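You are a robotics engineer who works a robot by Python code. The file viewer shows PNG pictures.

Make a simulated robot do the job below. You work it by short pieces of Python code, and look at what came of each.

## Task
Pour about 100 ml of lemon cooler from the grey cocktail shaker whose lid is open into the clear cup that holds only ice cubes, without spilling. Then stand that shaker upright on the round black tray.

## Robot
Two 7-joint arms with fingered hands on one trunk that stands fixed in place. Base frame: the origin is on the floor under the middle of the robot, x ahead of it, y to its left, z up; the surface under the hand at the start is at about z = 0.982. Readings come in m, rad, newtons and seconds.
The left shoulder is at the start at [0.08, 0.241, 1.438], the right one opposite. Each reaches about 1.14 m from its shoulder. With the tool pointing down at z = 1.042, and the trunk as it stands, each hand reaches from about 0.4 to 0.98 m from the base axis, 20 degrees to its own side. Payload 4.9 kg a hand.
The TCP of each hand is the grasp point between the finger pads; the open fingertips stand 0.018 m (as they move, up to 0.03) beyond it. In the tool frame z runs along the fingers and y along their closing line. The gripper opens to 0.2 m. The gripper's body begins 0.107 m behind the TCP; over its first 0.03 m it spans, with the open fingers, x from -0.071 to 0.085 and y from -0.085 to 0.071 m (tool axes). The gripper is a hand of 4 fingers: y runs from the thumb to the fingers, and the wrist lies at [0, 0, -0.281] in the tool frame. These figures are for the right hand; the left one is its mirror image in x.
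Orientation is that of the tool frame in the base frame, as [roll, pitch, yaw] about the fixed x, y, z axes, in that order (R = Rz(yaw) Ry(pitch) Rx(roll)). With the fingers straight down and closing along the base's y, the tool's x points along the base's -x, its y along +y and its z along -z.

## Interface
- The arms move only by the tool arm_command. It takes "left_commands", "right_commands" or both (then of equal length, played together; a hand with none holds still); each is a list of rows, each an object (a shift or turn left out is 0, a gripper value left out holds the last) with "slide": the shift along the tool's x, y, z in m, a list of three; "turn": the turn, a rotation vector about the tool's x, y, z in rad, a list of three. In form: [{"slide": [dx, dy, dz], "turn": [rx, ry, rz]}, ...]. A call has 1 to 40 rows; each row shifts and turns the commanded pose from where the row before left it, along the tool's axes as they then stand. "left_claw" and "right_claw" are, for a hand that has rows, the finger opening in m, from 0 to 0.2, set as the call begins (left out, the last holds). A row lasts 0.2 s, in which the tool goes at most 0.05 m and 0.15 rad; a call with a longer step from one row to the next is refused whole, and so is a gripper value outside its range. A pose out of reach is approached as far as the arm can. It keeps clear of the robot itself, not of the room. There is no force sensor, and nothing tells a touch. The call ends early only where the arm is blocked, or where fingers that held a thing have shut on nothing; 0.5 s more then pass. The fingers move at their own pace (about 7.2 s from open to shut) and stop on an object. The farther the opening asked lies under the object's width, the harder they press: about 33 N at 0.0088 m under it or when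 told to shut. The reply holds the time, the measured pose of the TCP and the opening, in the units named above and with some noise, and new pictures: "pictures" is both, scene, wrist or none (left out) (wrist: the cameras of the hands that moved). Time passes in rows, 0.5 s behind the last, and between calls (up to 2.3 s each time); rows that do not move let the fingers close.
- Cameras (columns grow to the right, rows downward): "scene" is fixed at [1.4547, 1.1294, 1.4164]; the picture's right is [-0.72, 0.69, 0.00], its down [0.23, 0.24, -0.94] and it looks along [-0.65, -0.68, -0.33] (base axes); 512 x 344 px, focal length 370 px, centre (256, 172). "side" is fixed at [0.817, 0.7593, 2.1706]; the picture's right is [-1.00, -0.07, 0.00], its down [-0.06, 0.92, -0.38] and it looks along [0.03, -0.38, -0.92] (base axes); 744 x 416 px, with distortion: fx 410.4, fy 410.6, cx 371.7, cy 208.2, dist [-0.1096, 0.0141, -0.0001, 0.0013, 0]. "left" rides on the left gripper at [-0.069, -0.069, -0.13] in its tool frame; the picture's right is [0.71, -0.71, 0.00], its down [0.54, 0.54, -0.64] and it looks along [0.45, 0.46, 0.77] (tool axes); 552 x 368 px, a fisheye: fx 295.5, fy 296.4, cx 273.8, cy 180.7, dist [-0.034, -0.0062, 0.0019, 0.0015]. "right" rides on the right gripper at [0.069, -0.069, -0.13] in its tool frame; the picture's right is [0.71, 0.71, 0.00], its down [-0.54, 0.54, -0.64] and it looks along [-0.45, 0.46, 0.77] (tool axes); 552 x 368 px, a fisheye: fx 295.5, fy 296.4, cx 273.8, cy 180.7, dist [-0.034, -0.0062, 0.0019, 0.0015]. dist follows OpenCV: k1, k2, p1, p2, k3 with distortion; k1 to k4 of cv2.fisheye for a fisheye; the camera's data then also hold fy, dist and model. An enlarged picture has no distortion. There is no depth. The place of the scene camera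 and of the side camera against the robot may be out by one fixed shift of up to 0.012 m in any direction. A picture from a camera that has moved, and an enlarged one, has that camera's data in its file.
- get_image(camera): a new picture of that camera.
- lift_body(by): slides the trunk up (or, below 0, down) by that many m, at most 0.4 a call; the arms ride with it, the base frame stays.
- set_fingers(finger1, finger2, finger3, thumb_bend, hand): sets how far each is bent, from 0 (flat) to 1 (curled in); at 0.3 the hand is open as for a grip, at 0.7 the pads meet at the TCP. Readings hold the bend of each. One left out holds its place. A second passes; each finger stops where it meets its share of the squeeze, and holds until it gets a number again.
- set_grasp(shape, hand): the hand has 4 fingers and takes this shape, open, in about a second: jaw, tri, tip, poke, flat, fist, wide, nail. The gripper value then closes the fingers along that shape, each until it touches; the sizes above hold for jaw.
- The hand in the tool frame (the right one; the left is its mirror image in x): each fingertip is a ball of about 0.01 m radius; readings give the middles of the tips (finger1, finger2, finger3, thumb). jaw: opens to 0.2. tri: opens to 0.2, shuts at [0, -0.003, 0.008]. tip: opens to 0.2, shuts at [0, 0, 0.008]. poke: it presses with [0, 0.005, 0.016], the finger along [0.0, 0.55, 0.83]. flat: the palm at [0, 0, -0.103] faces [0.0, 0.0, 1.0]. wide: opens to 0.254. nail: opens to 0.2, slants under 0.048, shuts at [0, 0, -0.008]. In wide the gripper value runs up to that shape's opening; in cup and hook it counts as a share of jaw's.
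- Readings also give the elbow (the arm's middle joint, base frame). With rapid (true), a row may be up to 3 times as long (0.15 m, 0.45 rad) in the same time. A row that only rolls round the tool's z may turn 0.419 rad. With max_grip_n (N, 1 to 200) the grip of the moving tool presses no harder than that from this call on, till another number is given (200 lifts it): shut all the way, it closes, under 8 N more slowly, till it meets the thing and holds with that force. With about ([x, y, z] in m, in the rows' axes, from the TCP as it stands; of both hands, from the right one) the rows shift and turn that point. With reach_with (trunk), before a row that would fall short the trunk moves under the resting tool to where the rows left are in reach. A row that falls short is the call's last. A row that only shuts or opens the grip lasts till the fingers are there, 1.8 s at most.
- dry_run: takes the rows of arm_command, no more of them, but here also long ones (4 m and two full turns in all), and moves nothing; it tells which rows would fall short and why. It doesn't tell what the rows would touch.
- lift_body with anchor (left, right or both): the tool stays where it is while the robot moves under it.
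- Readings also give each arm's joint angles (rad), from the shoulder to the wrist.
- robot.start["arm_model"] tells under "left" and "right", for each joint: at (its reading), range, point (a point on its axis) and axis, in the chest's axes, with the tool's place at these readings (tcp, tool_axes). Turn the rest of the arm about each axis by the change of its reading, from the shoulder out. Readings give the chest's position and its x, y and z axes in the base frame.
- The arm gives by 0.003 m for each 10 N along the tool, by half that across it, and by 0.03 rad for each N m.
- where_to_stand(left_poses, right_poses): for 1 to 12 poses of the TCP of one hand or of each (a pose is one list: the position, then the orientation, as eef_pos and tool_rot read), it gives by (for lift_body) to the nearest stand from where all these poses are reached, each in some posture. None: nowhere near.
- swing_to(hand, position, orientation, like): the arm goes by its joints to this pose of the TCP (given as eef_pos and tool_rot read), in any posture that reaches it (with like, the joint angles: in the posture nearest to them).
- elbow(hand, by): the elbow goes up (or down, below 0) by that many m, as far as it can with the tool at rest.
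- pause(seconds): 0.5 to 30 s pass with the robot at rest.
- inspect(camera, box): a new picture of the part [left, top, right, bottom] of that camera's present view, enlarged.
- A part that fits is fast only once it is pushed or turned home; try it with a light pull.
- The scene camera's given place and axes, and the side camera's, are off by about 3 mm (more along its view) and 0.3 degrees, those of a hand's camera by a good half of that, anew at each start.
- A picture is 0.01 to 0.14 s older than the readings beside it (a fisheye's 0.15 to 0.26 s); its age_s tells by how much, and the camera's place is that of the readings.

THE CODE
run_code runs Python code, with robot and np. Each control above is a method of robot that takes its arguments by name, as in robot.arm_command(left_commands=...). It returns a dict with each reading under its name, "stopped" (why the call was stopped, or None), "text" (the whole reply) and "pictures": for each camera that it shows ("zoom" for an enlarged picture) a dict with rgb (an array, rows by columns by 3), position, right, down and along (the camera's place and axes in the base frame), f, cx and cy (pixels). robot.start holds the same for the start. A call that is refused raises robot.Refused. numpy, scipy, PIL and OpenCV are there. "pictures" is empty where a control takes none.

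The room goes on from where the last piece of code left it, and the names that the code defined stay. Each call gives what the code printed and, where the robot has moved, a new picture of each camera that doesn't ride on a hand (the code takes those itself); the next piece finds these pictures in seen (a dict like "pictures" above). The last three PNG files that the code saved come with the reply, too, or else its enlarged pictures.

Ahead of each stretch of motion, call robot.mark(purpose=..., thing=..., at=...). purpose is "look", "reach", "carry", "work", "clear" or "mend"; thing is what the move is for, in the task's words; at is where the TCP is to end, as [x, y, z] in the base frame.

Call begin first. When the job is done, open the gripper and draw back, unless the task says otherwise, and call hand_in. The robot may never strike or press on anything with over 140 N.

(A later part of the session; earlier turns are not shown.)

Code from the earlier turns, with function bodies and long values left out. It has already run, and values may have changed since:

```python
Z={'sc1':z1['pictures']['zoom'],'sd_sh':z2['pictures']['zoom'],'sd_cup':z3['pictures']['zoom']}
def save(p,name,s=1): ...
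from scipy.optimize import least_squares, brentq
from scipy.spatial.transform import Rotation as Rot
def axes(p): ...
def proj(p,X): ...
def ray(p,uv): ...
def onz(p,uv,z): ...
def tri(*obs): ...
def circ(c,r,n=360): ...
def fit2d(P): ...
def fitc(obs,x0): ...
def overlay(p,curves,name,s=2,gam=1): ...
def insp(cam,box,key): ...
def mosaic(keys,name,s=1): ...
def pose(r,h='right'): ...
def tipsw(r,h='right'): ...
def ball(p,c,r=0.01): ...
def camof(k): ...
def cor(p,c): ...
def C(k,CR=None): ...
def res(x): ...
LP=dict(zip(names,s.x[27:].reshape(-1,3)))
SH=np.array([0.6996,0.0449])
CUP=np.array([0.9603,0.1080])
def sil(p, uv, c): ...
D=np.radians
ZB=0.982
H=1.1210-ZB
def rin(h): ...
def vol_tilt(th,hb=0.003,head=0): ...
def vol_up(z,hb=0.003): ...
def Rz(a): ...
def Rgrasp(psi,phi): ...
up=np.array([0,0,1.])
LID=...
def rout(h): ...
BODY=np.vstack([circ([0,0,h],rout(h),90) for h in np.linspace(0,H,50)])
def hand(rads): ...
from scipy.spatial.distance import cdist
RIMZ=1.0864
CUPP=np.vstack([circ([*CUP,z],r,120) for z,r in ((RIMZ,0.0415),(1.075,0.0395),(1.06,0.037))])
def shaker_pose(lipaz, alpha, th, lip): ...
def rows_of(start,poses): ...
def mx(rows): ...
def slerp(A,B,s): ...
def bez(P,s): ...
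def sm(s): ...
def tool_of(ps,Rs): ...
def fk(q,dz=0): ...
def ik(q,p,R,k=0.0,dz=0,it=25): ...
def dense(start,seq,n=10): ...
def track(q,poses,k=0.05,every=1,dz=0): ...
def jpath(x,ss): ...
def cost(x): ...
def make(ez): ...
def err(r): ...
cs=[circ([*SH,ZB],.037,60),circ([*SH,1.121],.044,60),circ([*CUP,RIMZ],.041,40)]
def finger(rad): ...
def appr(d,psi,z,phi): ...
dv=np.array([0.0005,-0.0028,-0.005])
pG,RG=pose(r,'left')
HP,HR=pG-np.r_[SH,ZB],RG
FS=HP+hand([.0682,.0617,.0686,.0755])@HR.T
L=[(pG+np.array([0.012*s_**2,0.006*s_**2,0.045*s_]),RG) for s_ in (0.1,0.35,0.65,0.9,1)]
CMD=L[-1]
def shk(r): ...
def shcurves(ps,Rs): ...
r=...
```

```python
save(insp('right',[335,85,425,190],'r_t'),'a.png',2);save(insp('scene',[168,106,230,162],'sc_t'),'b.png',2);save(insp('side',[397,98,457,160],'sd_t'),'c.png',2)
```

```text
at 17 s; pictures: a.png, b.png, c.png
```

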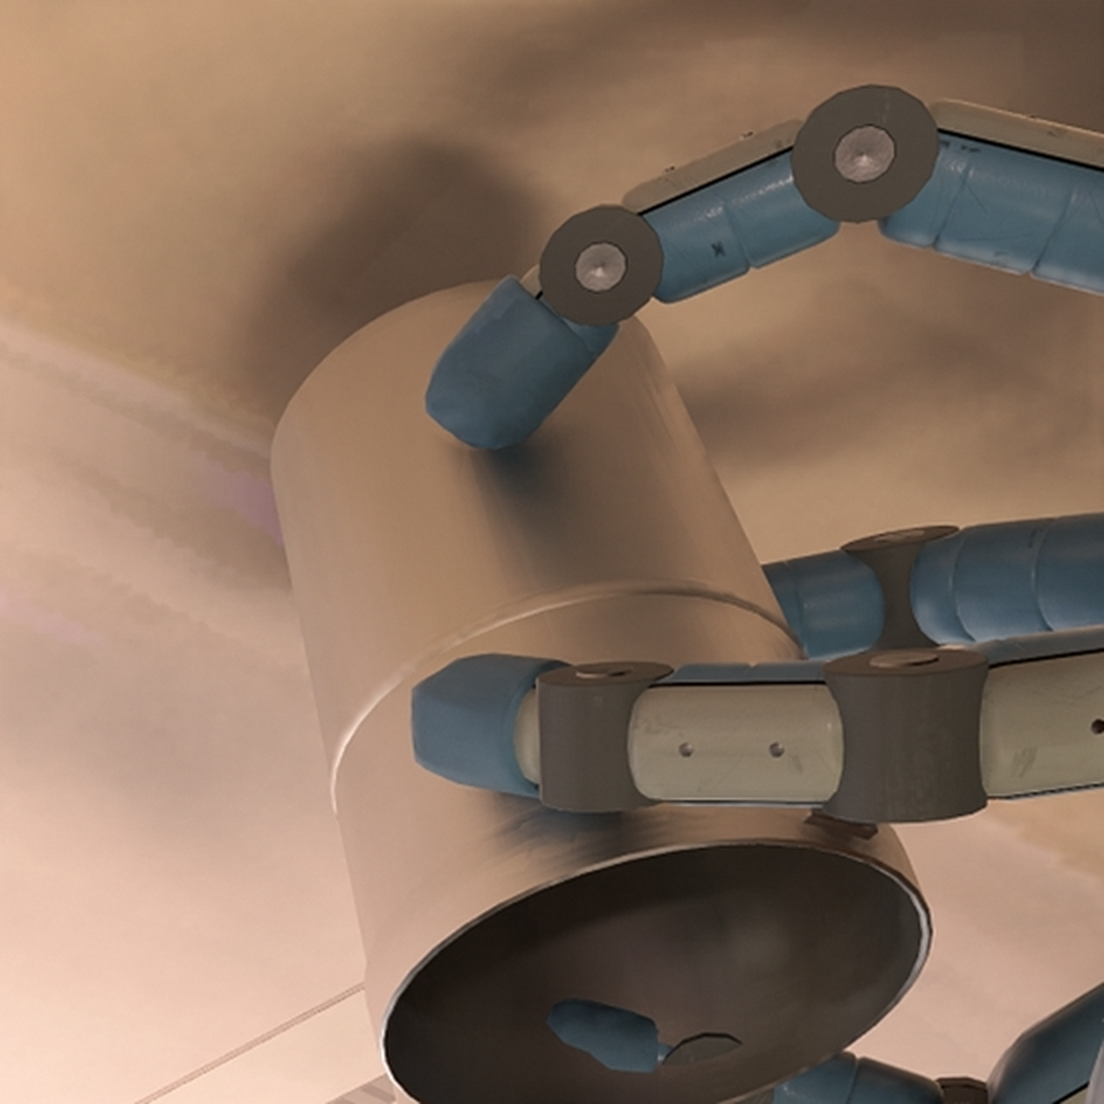

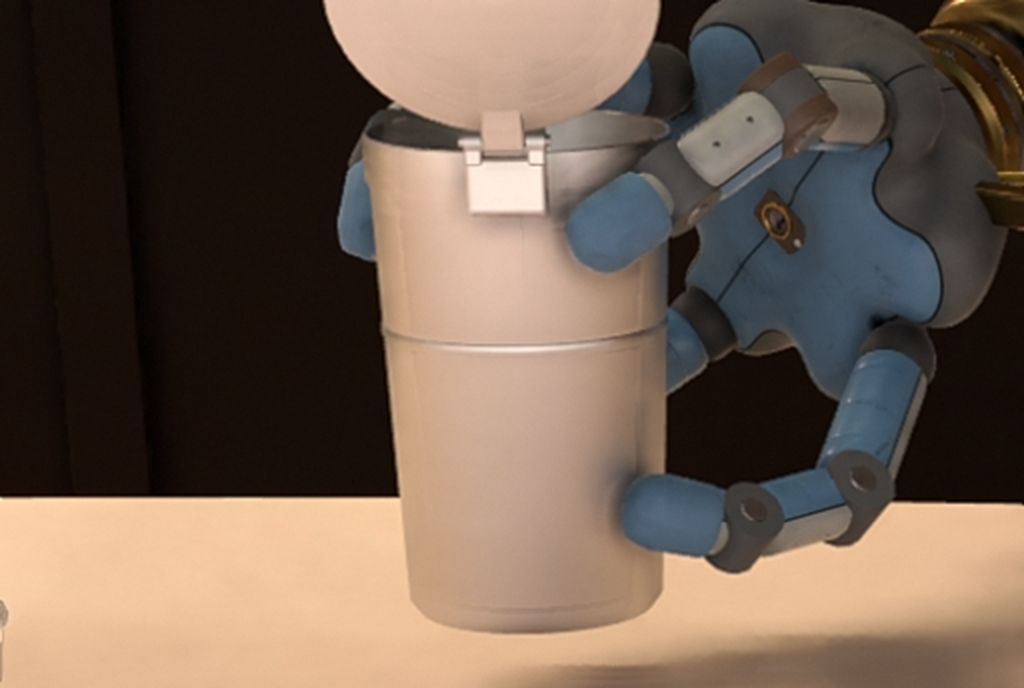

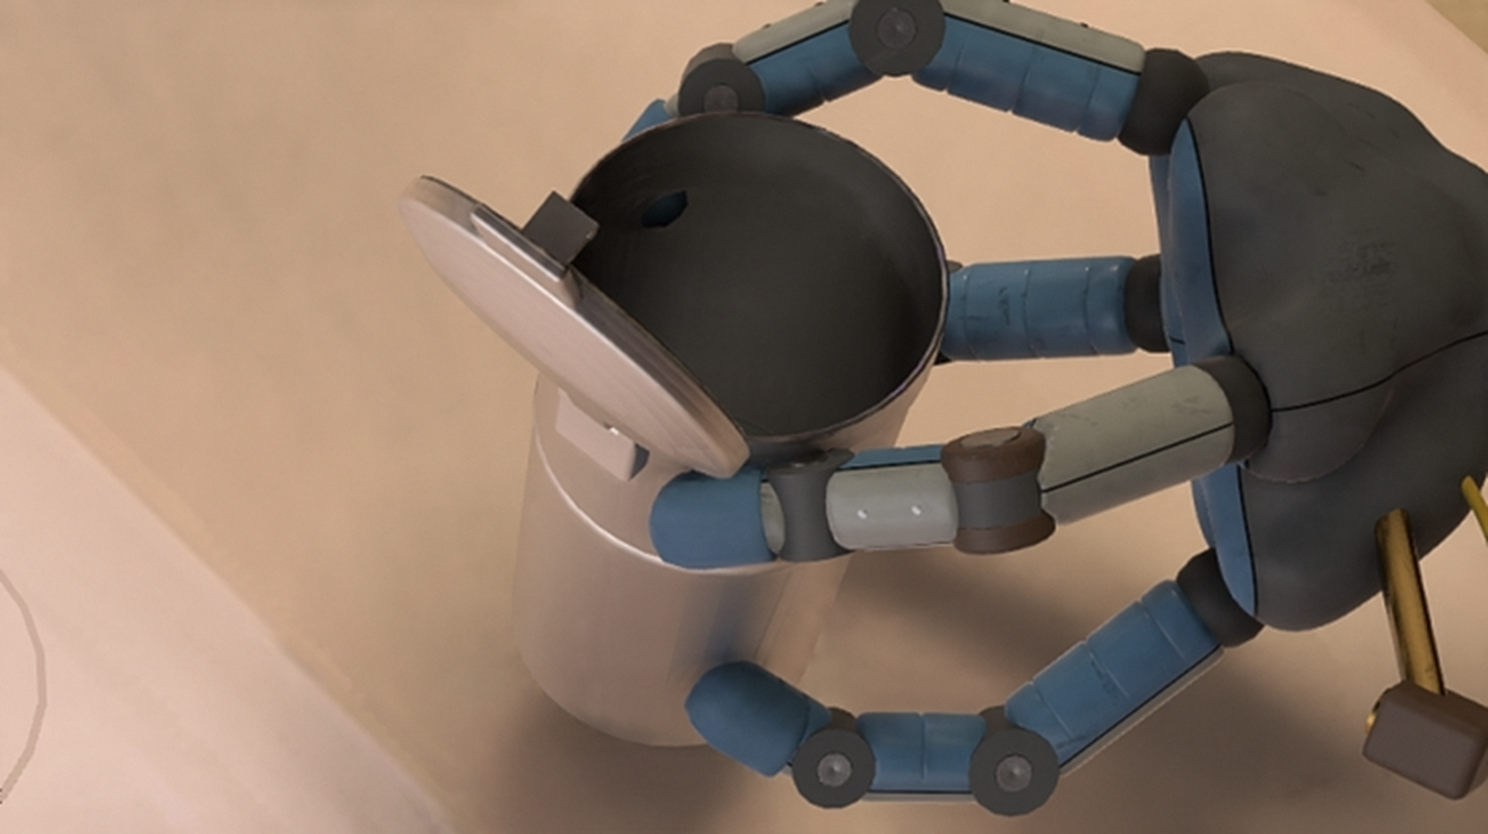

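```python
RIMC=circ([0,0,1.1208-ZB],0.0439,2000);BASEC=circ([0,0,0.9805-ZB],0.0356,2000)
O=np.r_[SH,ZB]
def fitpose(obs,init):
    ps0,Rs0=init;c=np.array([0,0,H/2])
    def P(x):
        R=Rot.from_rotvec(x[3:]).as_matrix()@Rs0;return ps0+Rs0@c+x[:3]-R@c,R
    def f(x):
        ps,Rs=P(x);o=[]
        for k,kind,uv in obs:
            p=C(k);d=ray(p,np.array(uv)/2)@Rs;e=(p['position']-ps)@Rs
            if isinstance(kind,str):
                for v in d:
                    ts=np.linspace(-.1,.1,801)-(e[:2]@v[:2])/(v[:2]@v[:2]);X=e+ts[:,None]*v
                    o.append((np.linalg.norm(X[:,:2],axis=1)-(0.0372+X[:,2]*0.046)).min())
            elif kind.ndim==1: o+=list(np.cross(kind-e,d[0]))
            else:
                for v in d: o.append(np.linalg.norm(np.cross(kind-e,v),axis=1).min())
        return np.r_[np.array(o)*1000,x[3:]*2]
    s=least_squares(f,np.zeros(6)+1e-4,x_scale=[.001]*3+[.01]*3,loss='soft_l1');print('fit',s.x,np.sqrt(np.mean(s.fun**2)));return P(s.x)
obs=[('r_t',RIMC,[(383,1050),(440,944),(560,880),(700,846),(800,842),(890,868),(932,935),(900,1005),(830,1060)]),('r_t',BASEC,[(320,364),(400,306),(470,284)]),('r_t','sil',[(284,545),(322,730),(350,890),(690,410),(750,540)]),
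('sc_t',RIMC,[(362,135),(669,128),(420,148),(600,148),(610,111)]),('sc_t',BASEC,[(530,633),(460,628),(610,624)]),('sc_t','sil',[(379,290),(393,420),(407,570),(667,280),(665,430),(663,570)]),
('sc_t',LP['pinL']-O,[(458,143)]),('sc_t',LP['pinR']-O,[(550,141)]),
('sd_t',RIMC,[(740,111),(850,141),(920,205),(949,290),(915,380),(830,432),(600,163)]),('sd_t',BASEC,[(660,746),(600,733),(550,697)])]
ps,Rs=fitpose(obs,shk(r));print(ps,Rs[:,2],np.degrees(np.arccos(Rs[2,2])))
def sethold(r,ps,Rs):
    global HP,HR,FS
    p,R=pose(r,'left');HP=Rs.T@(p-ps);HR=Rs.T@R;FS=HP+hand(np.linalg.norm(np.array(r['left_fingertips'])[:,:2],axis=1)+0.004)@HR.T
    T=(tipsw(r,'left')-ps)@Rs;print('tips in shaker: r',np.linalg.norm(T[:,:2],axis=1),'az',np.degrees(np.arctan2(T[:,1],T[:,0])),'h',T[:,2])
sethold(r,ps,Rs)
for la in (-14,-18,-22,-26,-30):
    o=[]
    for th in (70,82):
        a,b=shaker_pose(D(la),0,D(th),np.r_[CUP-[0.012,0],RIMZ+0.022])
        o+=[cdist(a+LID@b.T,CUPP).min(),cdist(a+BODY@b.T,CUPP).min(),cdist(a+FS@b.T,CUPP).min()-.0105]
    print(la,np.array(o))
overlay(C('l_now2'),shcurves(ps,Rs),'a.png');overlay(C('sd_t'),shcurves(ps,Rs),'b.png')
```

```text
fit [-0.0022 -0.0004  0.0053  0.0163 -0.0254 -0.0005] 0.738798258385487
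[0.7113 0.0519 1.0309] [-0.024  -0.0158  0.9996] 1.6494628472819532
tips in shaker: r [0.044  0.0452 0.0493 0.0474] az [105.9852 -88.2239 -67.5811  81.2781] h [0.032  0.0365 0.1066 0.1162]
-14 [0.0143 0.0119 0.0174 0.0075 0.0188 0.0222]
-18 [0.0184 0.0119 0.0144 0.0121 0.0188 0.0193]
-22 [0.0227 0.0119 0.0115 0.0164 0.0188 0.0165]
-26 [0.0271 0.0119 0.0089 0.0208 0.0188 0.014 ]
-30 [0.0312 0.0119 0.0065 0.0253 0.0188 0.0117]
at 17 s; pictures: a.png, b.png
```

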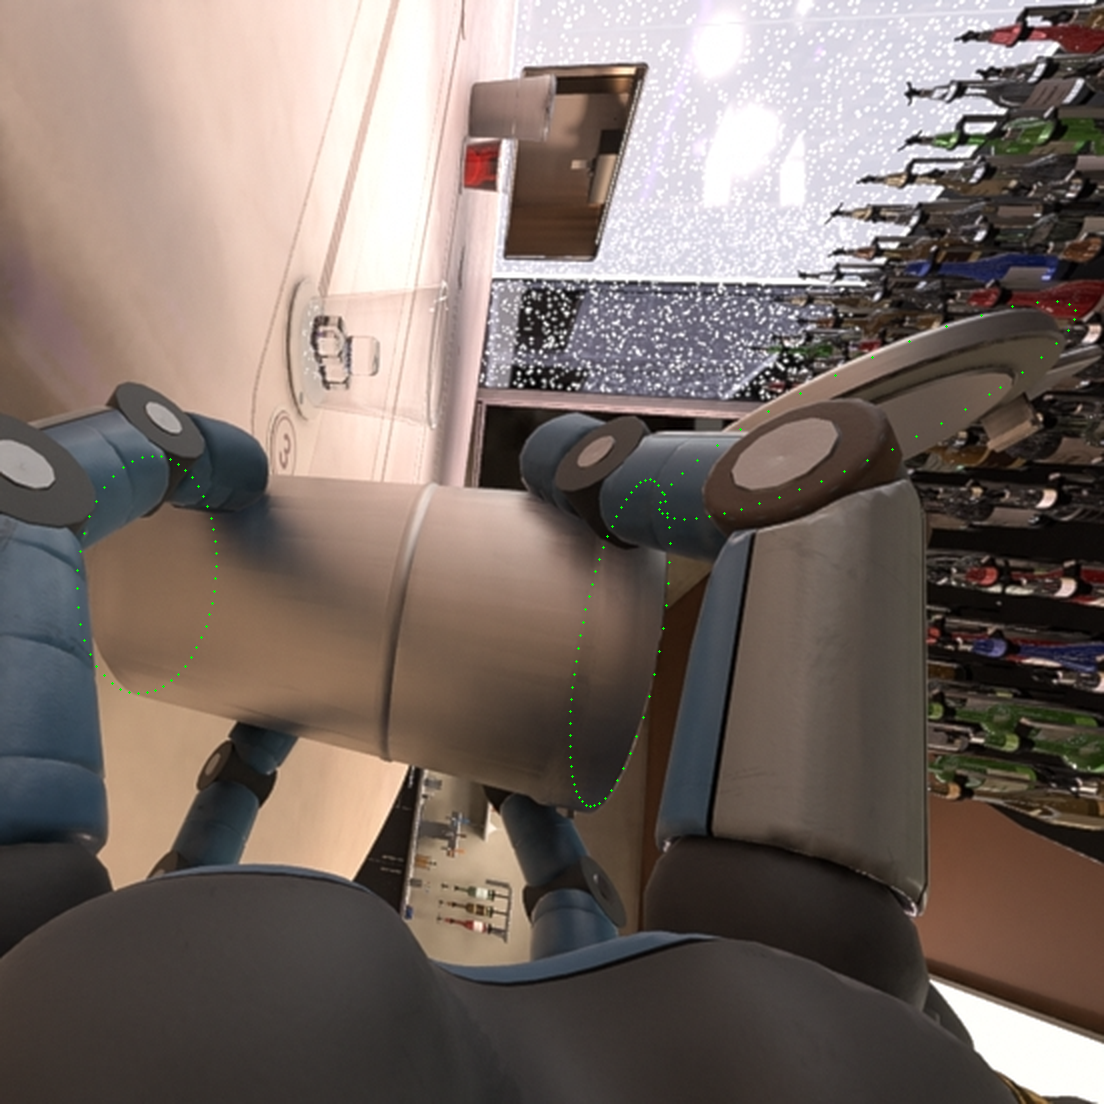

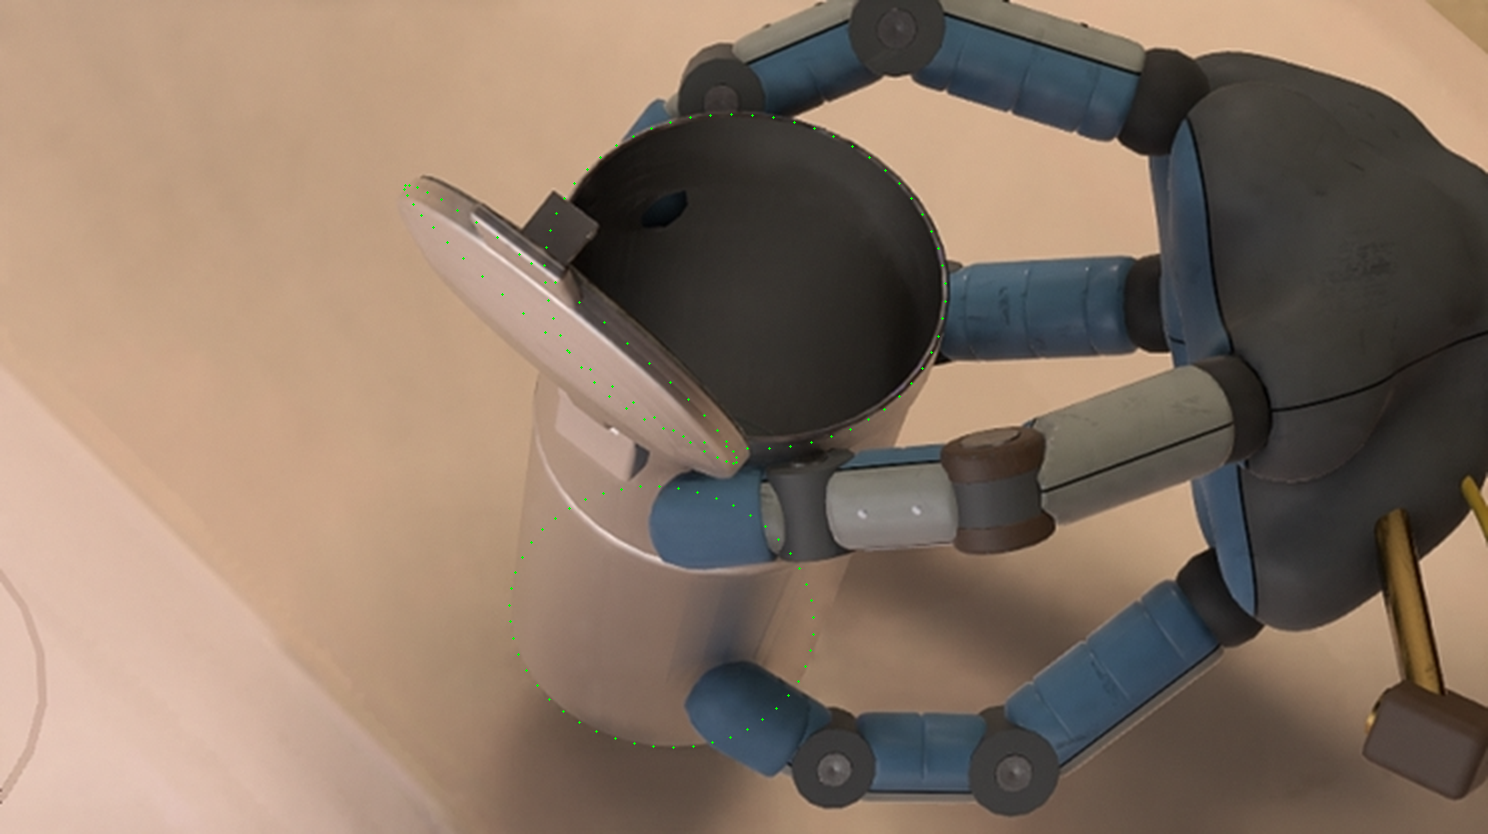

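```python
LIPAZ=D(-22);ALPHA=D(-33);ad=np.array([np.cos(ALPHA),np.sin(ALPHA),0])
def lipof(ps,Rs):
    W=ps+circ([0,0,H],0.0435,1440)@Rs.T;i=W[:,2].argmin();return W[i]
def report(ps,Rs):
    l=lipof(ps,Rs)-np.r_[CUP,RIMZ];th=np.arccos(Rs[2,2])
    print('tilt %.2f az %.1f lip along %.4f side %.4f up %.4f keeps %.0f'%(np.degrees(th),np.degrees(np.arctan2(Rs[1,2],Rs[0,2])),l@ad,l@np.cross(up,ad),l[2],vol_tilt(max(th,.1))))
def clear(L):
    o=[]
    for p,R in L:
        Rs=R@HR.T;ps=p-Rs@HP;W=ps+np.vstack([BODY[::3],LID])@Rs.T;F=ps+FS@Rs.T
        o.append((min(cdist(W,CUPP).min(),cdist(F,CUPP).min()-.011),min(W[:,2].min(),F[:,2].min()-.013)))
    return np.array(o).T
CMD=pose(r,'left')
pe,Re=tool_of(*shaker_pose(LIPAZ,ALPHA,D(58),np.r_[CUP,RIMZ+0.040]-0.022*ad))
n=18;L=[]
for i in range(n):
    s_=sm((i+1)/n);L.append((bez([CMD[0],CMD[0]+[0.03,0.045,0.05],pe-0.04*ad+[-0.01,-0.035,0.015],pe],s_),slerp(CMD[1],Re,s_**1.2)))
rows=rows_of(CMD,L);print(mx(rows));c=clear(L);print(c);assert c[0].min()>0.015
t_=robot.dry_run(left_commands=rows_of(CMD,L+[tool_of(*shaker_pose(LIPAZ,ALPHA,D(88),np.r_[CUP,RIMZ+0.022]-0.012*ad))]))['text'];print(t_);assert t_.startswith('every')
robot.mark(purpose='carry',thing='grey cocktail shaker whose lid is open',at=[float(v) for v in pe])
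r=robot.arm_command(left_commands=rows,pictures='wrist');CMD=L[-1];err(r);print(r['left_fingertips'],r['left_elbow'],r['left_joint angles']);report(*shk(r))
insp('left',[115,30,515,270],'l_now3');mosaic(['l_now2','l_now3'],'a.png',1.6)
insp('right',[225,115,345,245],'r_t');overlay(C('r_t'),shcurves(*shk(r))+cs[2:],'b.png')
insp('scene',[100,105,220,195],'sc_t');overlay(C('sc_t'),shcurves(*shk(r))+cs[2:],'c.png')
```

```text
(np.float64(0.01922779936170108), np.float64(0.09214243352522994))
[[0.1743 0.1714 0.1666 0.16   0.1514 0.1411 0.1289 0.1154 0.1014 0.0873 0.0736 0.0614 0.0507 0.0416 0.0345 0.0293 0.0261 0.025 ]
 [1.0312 1.0349 1.0396 1.0444 1.049  1.0528 1.0558 1.0578 1.0589 1.0593 1.0592 1.0588 1.0584 1.0582 1.058  1.058  1.0581 1.0581]]
every row is in reach
left fingertips at the last pose, as now bent (base frame): [[0.878, 0.203, 1.177], [0.842, 0.138, 1.131], [0.904, 0.104, 1.118], [0.954, 0.169, 1.164]]
err [-0.0007  0.0005  0.0005] [-0.0028 -0.0023  0.0011] None
[[-0.0598, -0.0052, 0.0076], [0.0051, 0.0552, 0.0064], [0.0589, 0.007, 0.0068], [0.0011, -0.0667, 0.0073]] [0.4841, 0.4179, 1.3639] [0.508, 1.395, -1.531, 1.553, 0.799, -1.599, -1.681]
tilt 57.81 az -32.9 lip along -0.0229 side 0.0001 up 0.0408 keeps 316
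['l_now2', 'l_now3'] [(552, 552, 3), (552, 552, 3)]
at 22 s; pictures: scene, side, a.png, b.png, c.png
```

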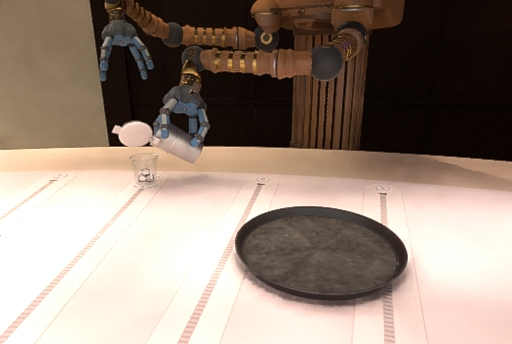

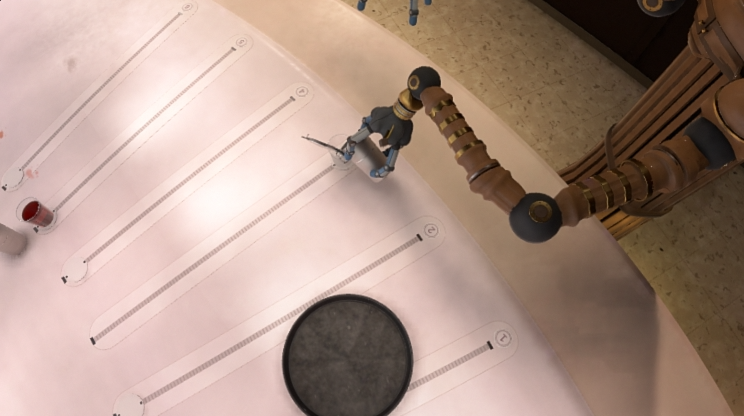

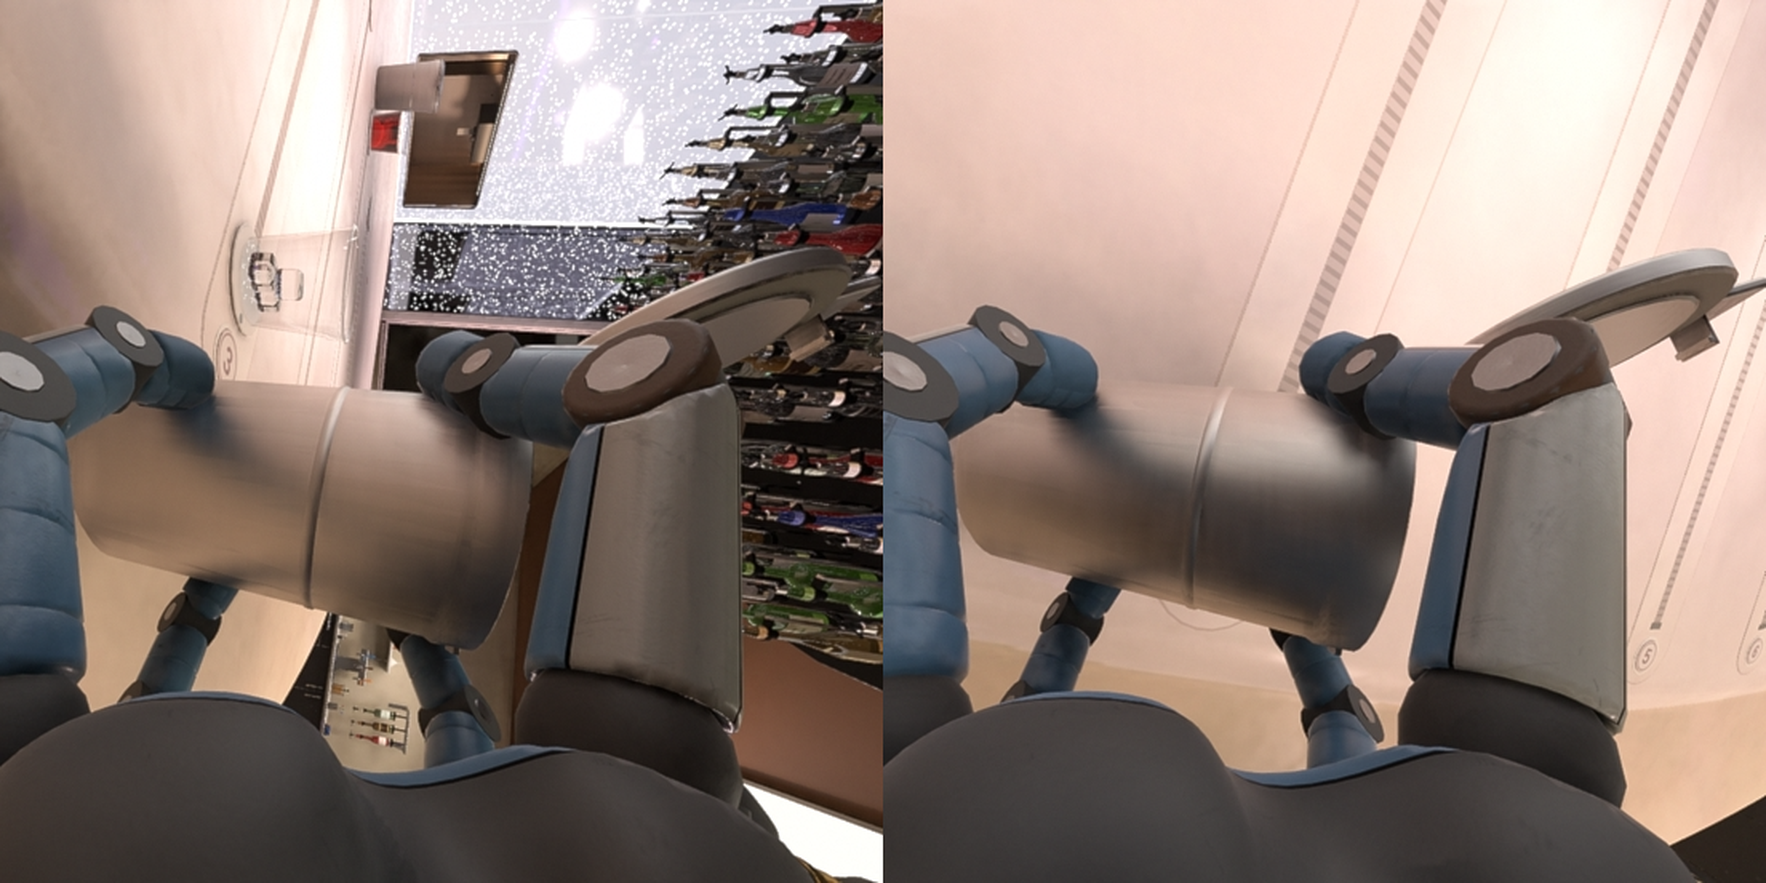

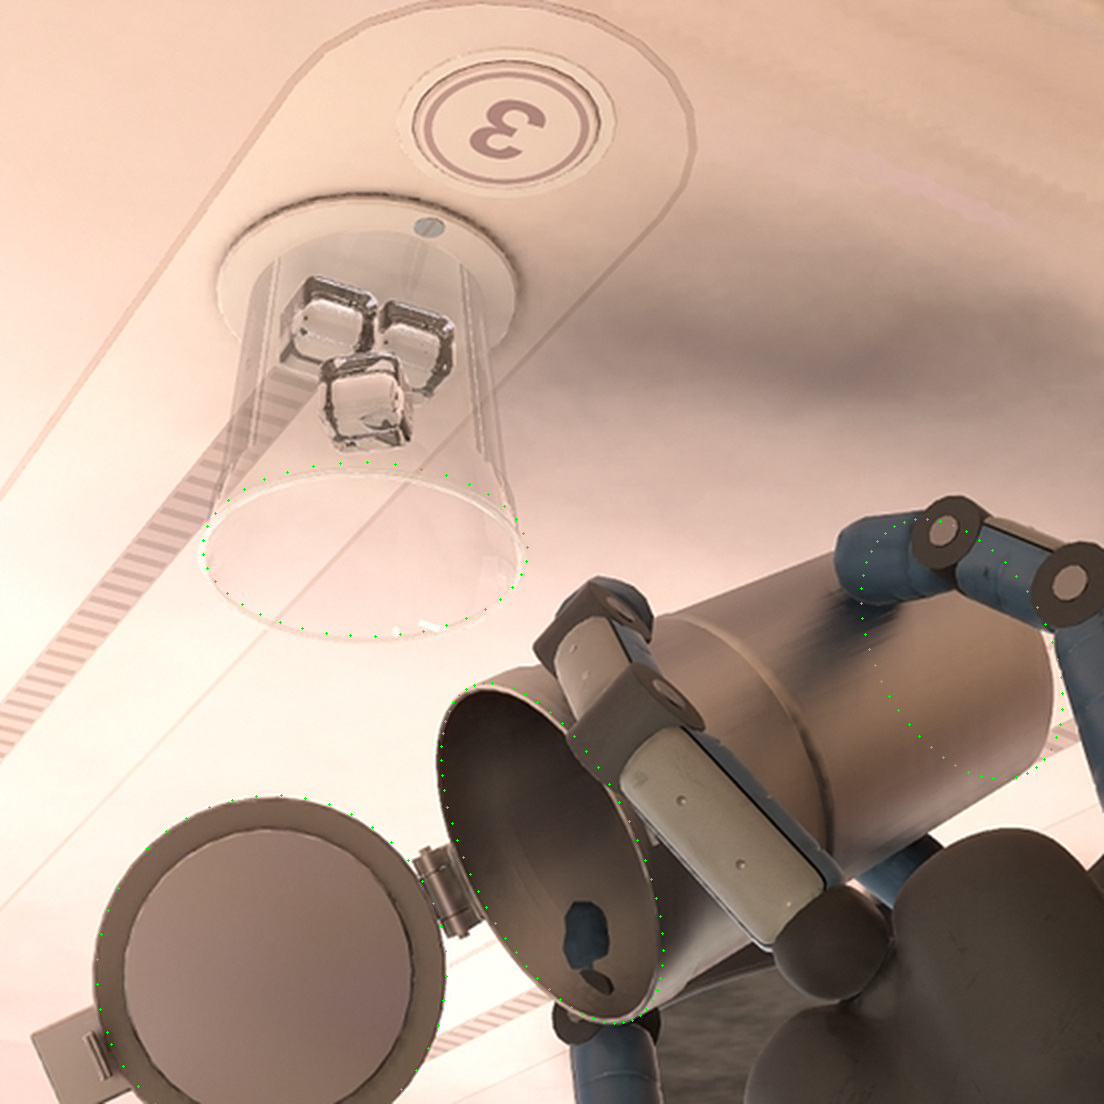

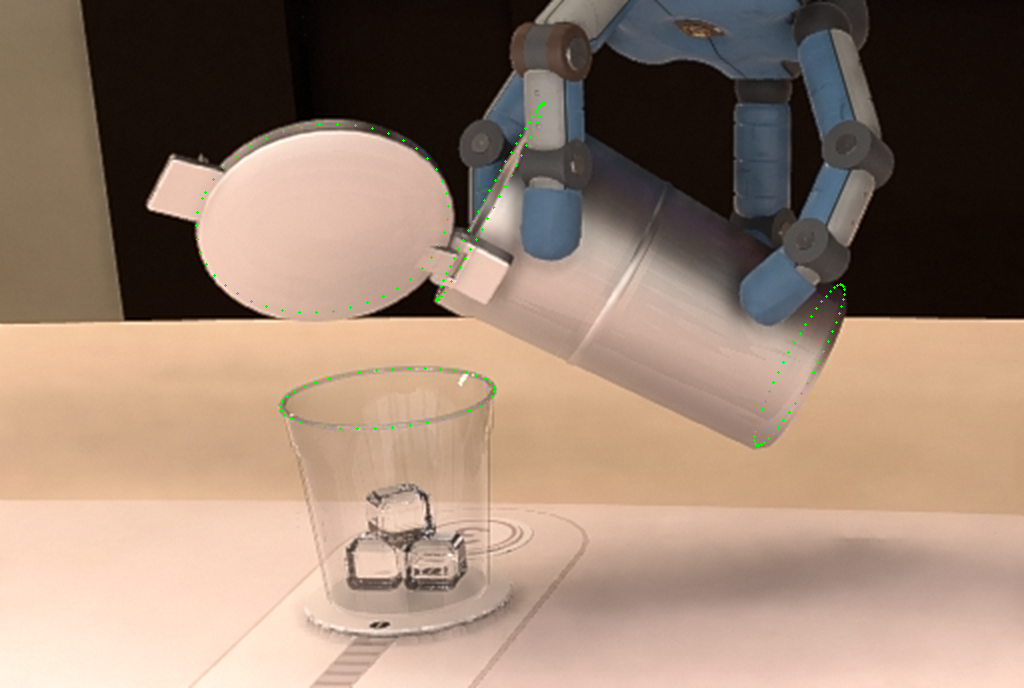

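```python
def pourpose(th):
    a=np.interp(th,[58,68,90],[-0.022,-0.010,-0.010]);h=np.interp(th,[58,69,80,90],[0.040,0.023,0.019,0.019])
    return tool_of(*shaker_pose(LIPAZ,ALPHA,D(th),np.r_[CUP,RIMZ+h]+a*ad))
def tilt(ths):
    global r,CMD
    L=[pourpose(t) for t in ths];c=clear(L);assert c[0].min()>0.007,c
    r=robot.arm_command(left_commands=rows_of(CMD,L));CMD=L[-1];err(r);print(r['clock'],r['left_fingertips']);report(*shk(r))
def look():
    save(insp('right',[222,122,312,212],'r_t'),'a.png',2);save(insp('scene',[115,138,175,194],'sc_t'),'b.png',3)
robot.mark(purpose='work',thing='pour lemon cooler into the clear cup with ice cubes',at=[float(v) for v in pourpose(80.5)[0]])
tilt([59,60.7,62.7,64.7,66.5,68,69.2,70.1,70.8,71.4,72,72.5,73,73.5,74,74.5,75,75.5,76]);look()
```

```text
err [-0.      0.0024  0.0018] [-0.0047  0.0008  0.0041] None
25.8 [[-0.049, -0.0158, 0.006], [0.0121, 0.0492, 0.0073], [0.0488, 0.0124, 0.0054], [0.0007, -0.0525, 0.0062]]
tilt 75.89 az -32.7 lip along -0.0113 side 0.0023 up 0.0223 keeps 84
at 26 s; pictures: scene, side, a.png, b.png
```

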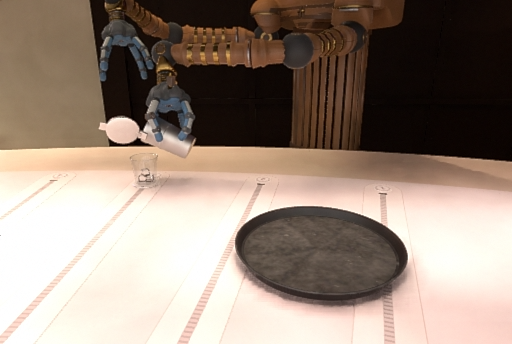

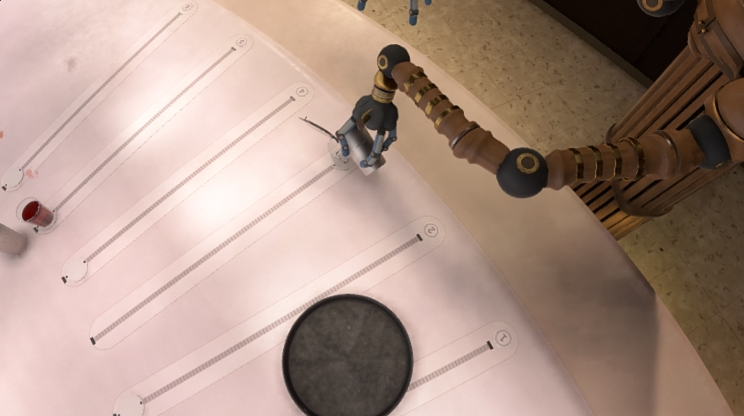

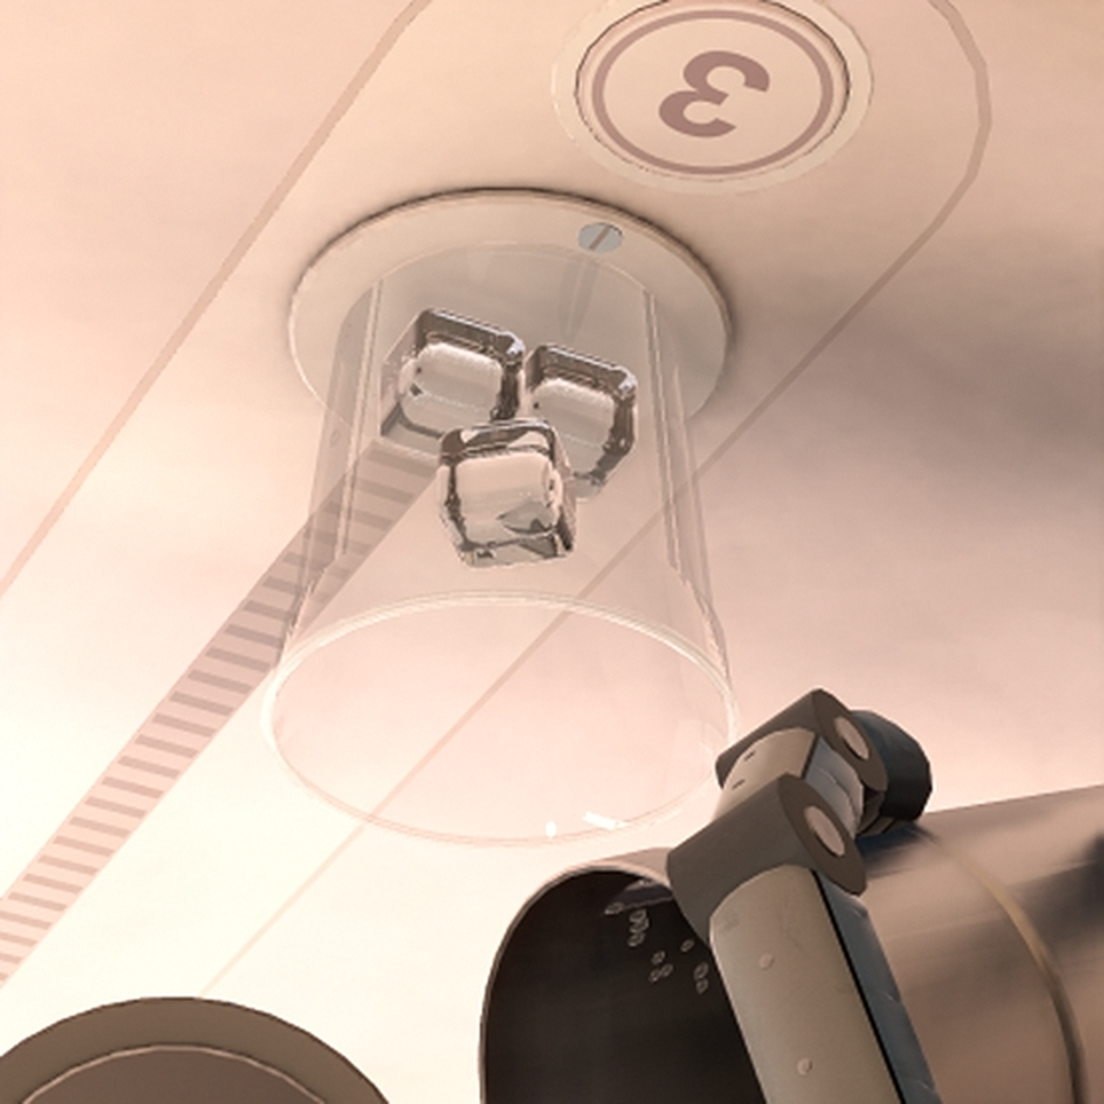

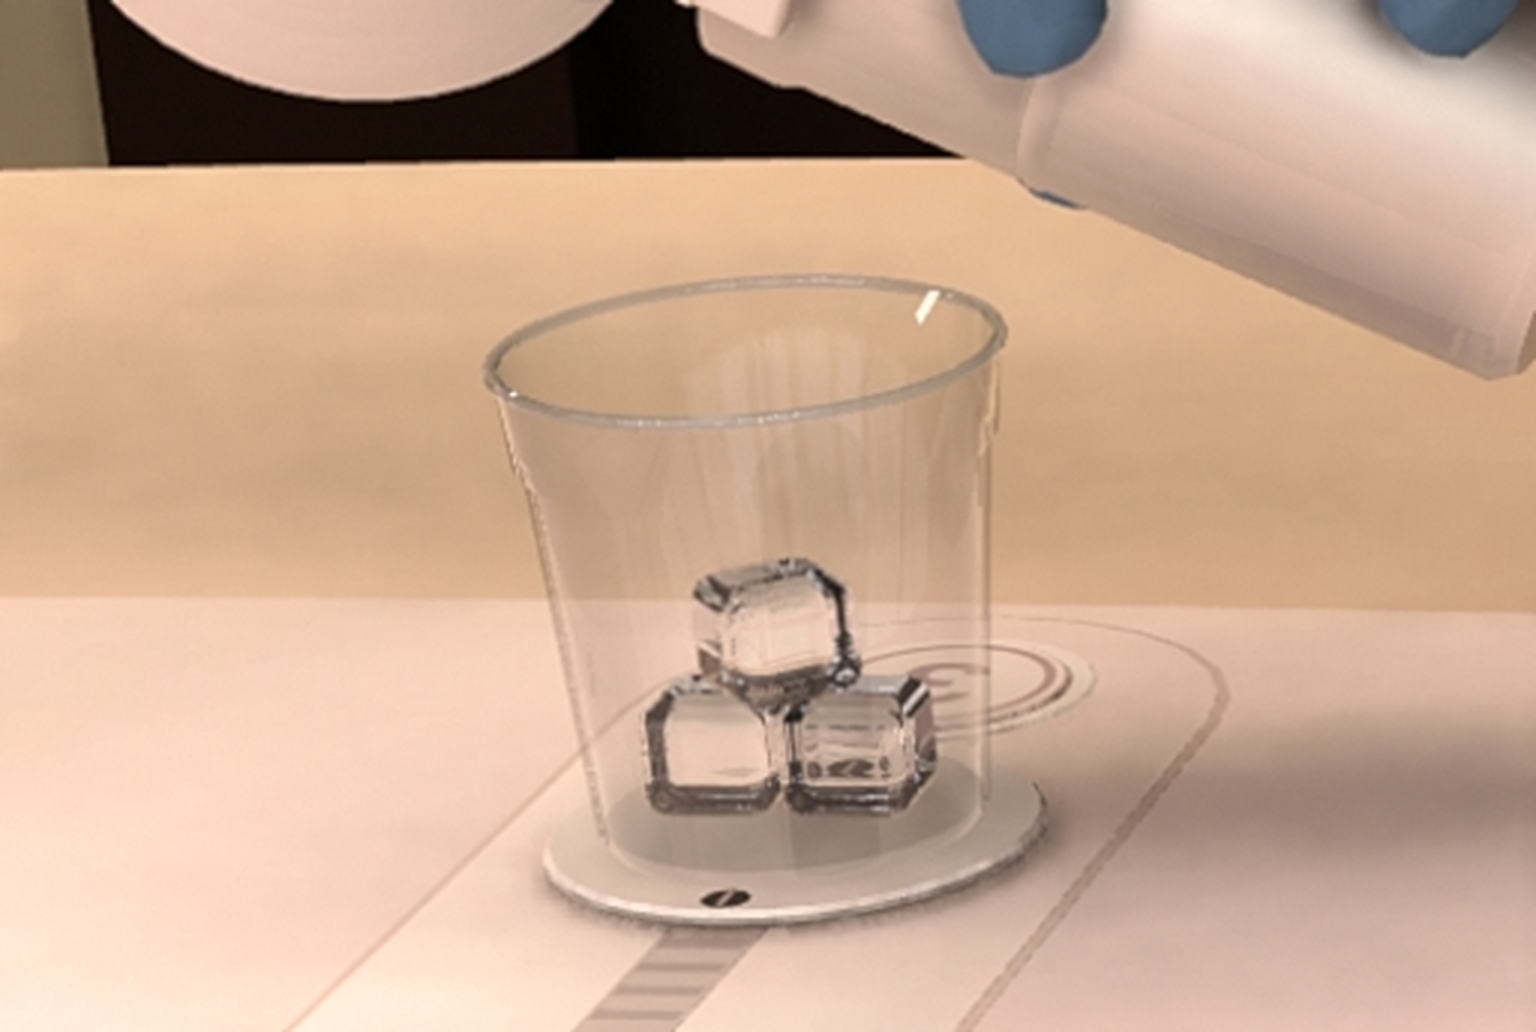

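```python
insp('left',[115,30,515,300],'l_t');save(Z['l_t'],'a.png',2)
insp('right',[235,160,365,280],'r_t');save(Z['r_t'],'b.png',2)
insp('scene',[112,98,212,168],'sc_t');save(Z['sc_t'],'c.png',2)
g=robot.get_image(camera='left');print(g['text'],g.keys())
```

```text
taken dict_keys(['stopped', 'text', 'taken', 'pictures'])
at 26 s; pictures: a.png, b.png, c.png
```

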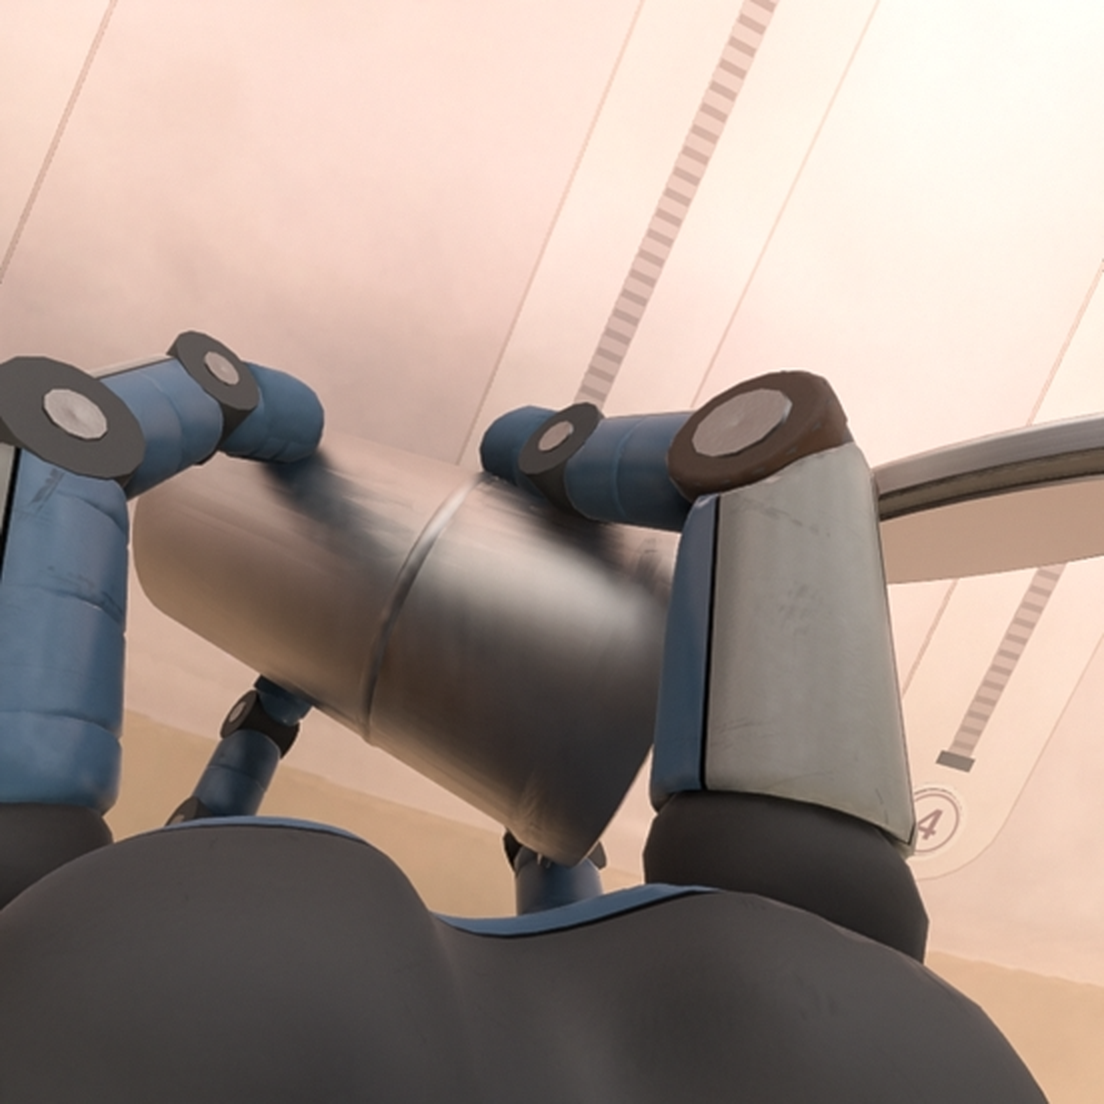

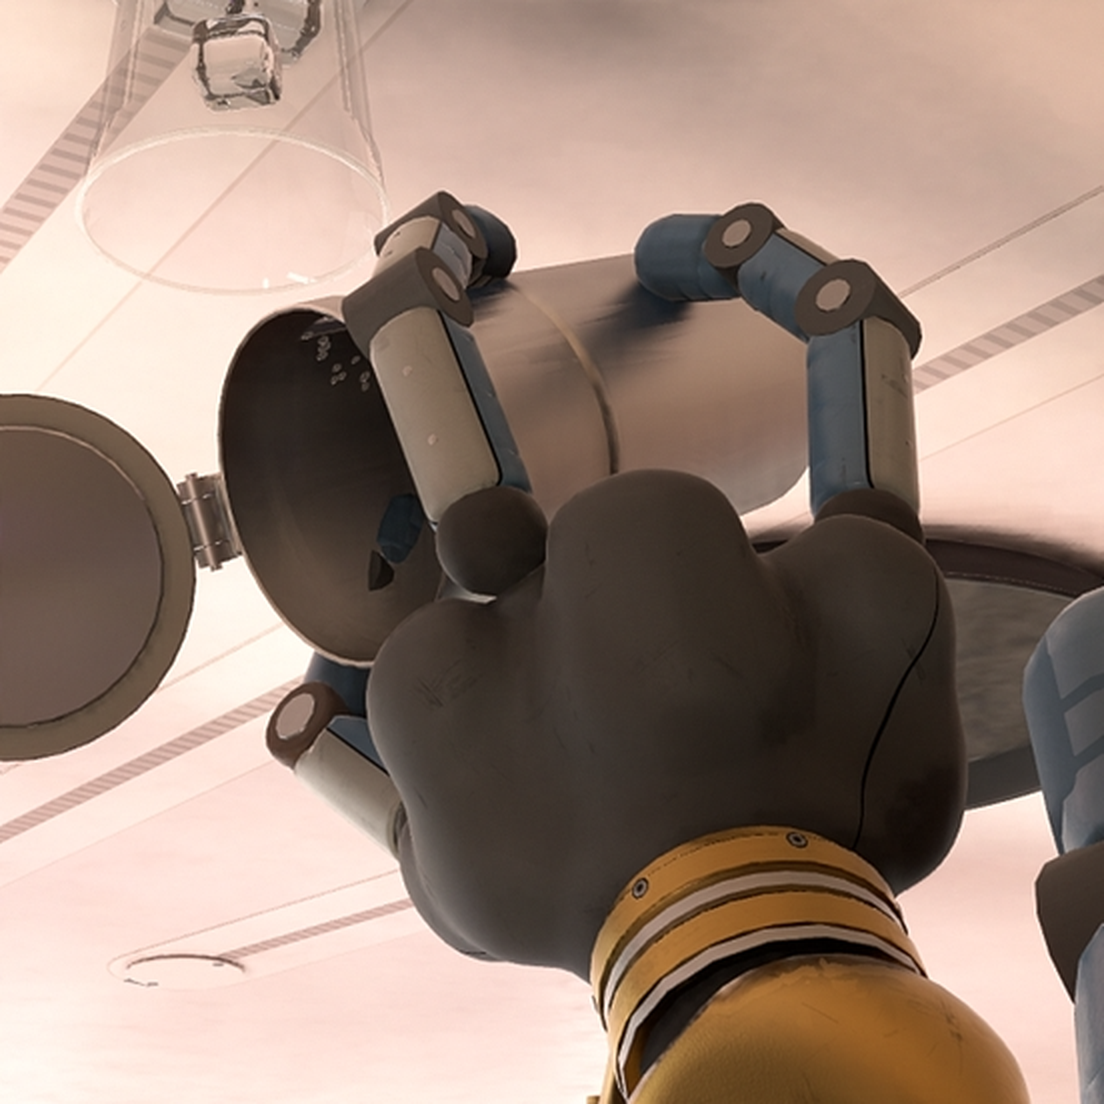

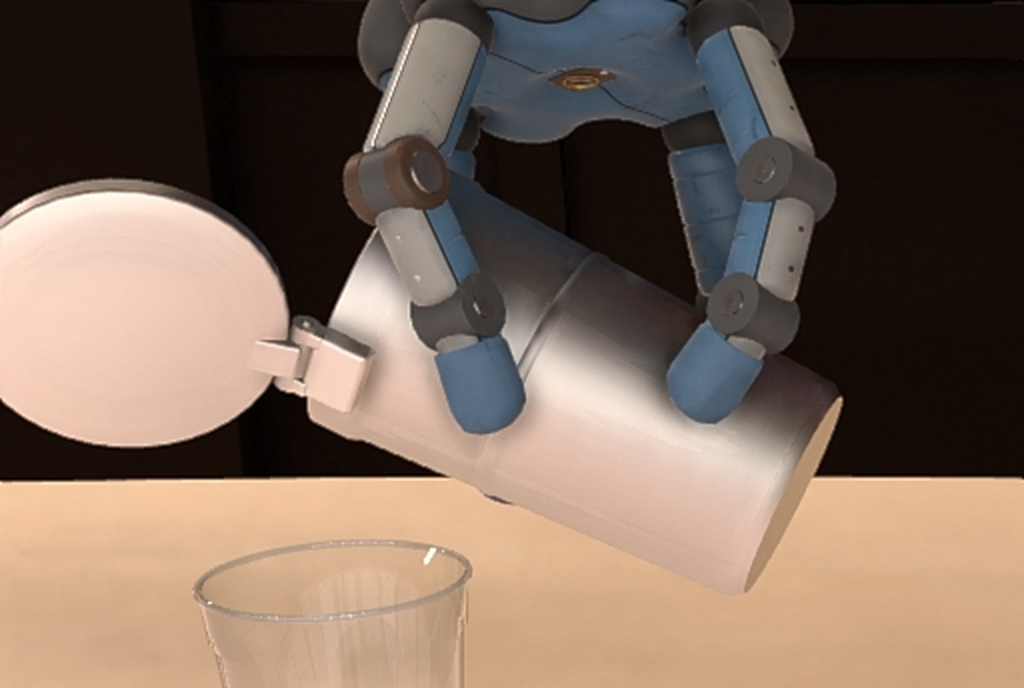

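```python
insp('side',[300,110,410,185],'sd_t');overlay(C('sd_t'),[ball(C('sd_t'),c) for c in tipsw(r,'left')],'a.png')
overlay(C('sc_t'),[ball(C('sc_t'),c) for c in tipsw(r,'left')]+shcurves(*shk(r)),'b.png');print(r['text'])
```

```text
clock: 25.8
left_eef_pos: [0.8861, 0.1544, 1.1368]
left_tool_rot: [-2.725, 0.319, -1.145]
left_grip_width: 0.0877
left_shape: jaw
left_bend: [0.55, 0.55, 0.55, 0.51]
left_fingertips: [[-0.049, -0.0158, 0.006], [0.0121, 0.0492, 0.0073], [0.0488, 0.0124, 0.0054], [0.0007, -0.0525, 0.0062]]
left_joint angles: [0.298, 1.47, -1.543, 1.197, 0.974, -1.735, -1.925]
left_elbow: [0.5189, 0.3306, 1.3938]
right_eef_pos: [0.8204, -0.2538, 1.3185]
right_tool_rot: [2.917, 0.219, -2.698]
right_grip_width: 0.1999
right_shape: jaw
right_bend: [0.3, 0.3, 0.3, 0.3]
right_fingertips: [[0.1096, 0.0001, 0.0081], [0.0, 0.1093, 0.0083], [-0.1096, 0.0, 0.0076], [0.0004, -0.1096, 0.0074]]
right_joint angles: [0.744, 1.573, -1.215, 1.342, 1.679, -1.663, -1.414]
right_elbow: [0.4365, -0.5169, 1.4529]
left joints allow a turn about the tool's z of: [1.047, -5.76]
trunk travel left (down, up): [-0.456, 0.384]
chest position: [0.0094, -0.0017, 1.4394]
chest axes: [[1.0, 0.0, -0.0064], [0.0, 1.0, 0.001], [0.0064, -0.001, 1.0]]
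at 26 s; pictures: a.png, b.png
```

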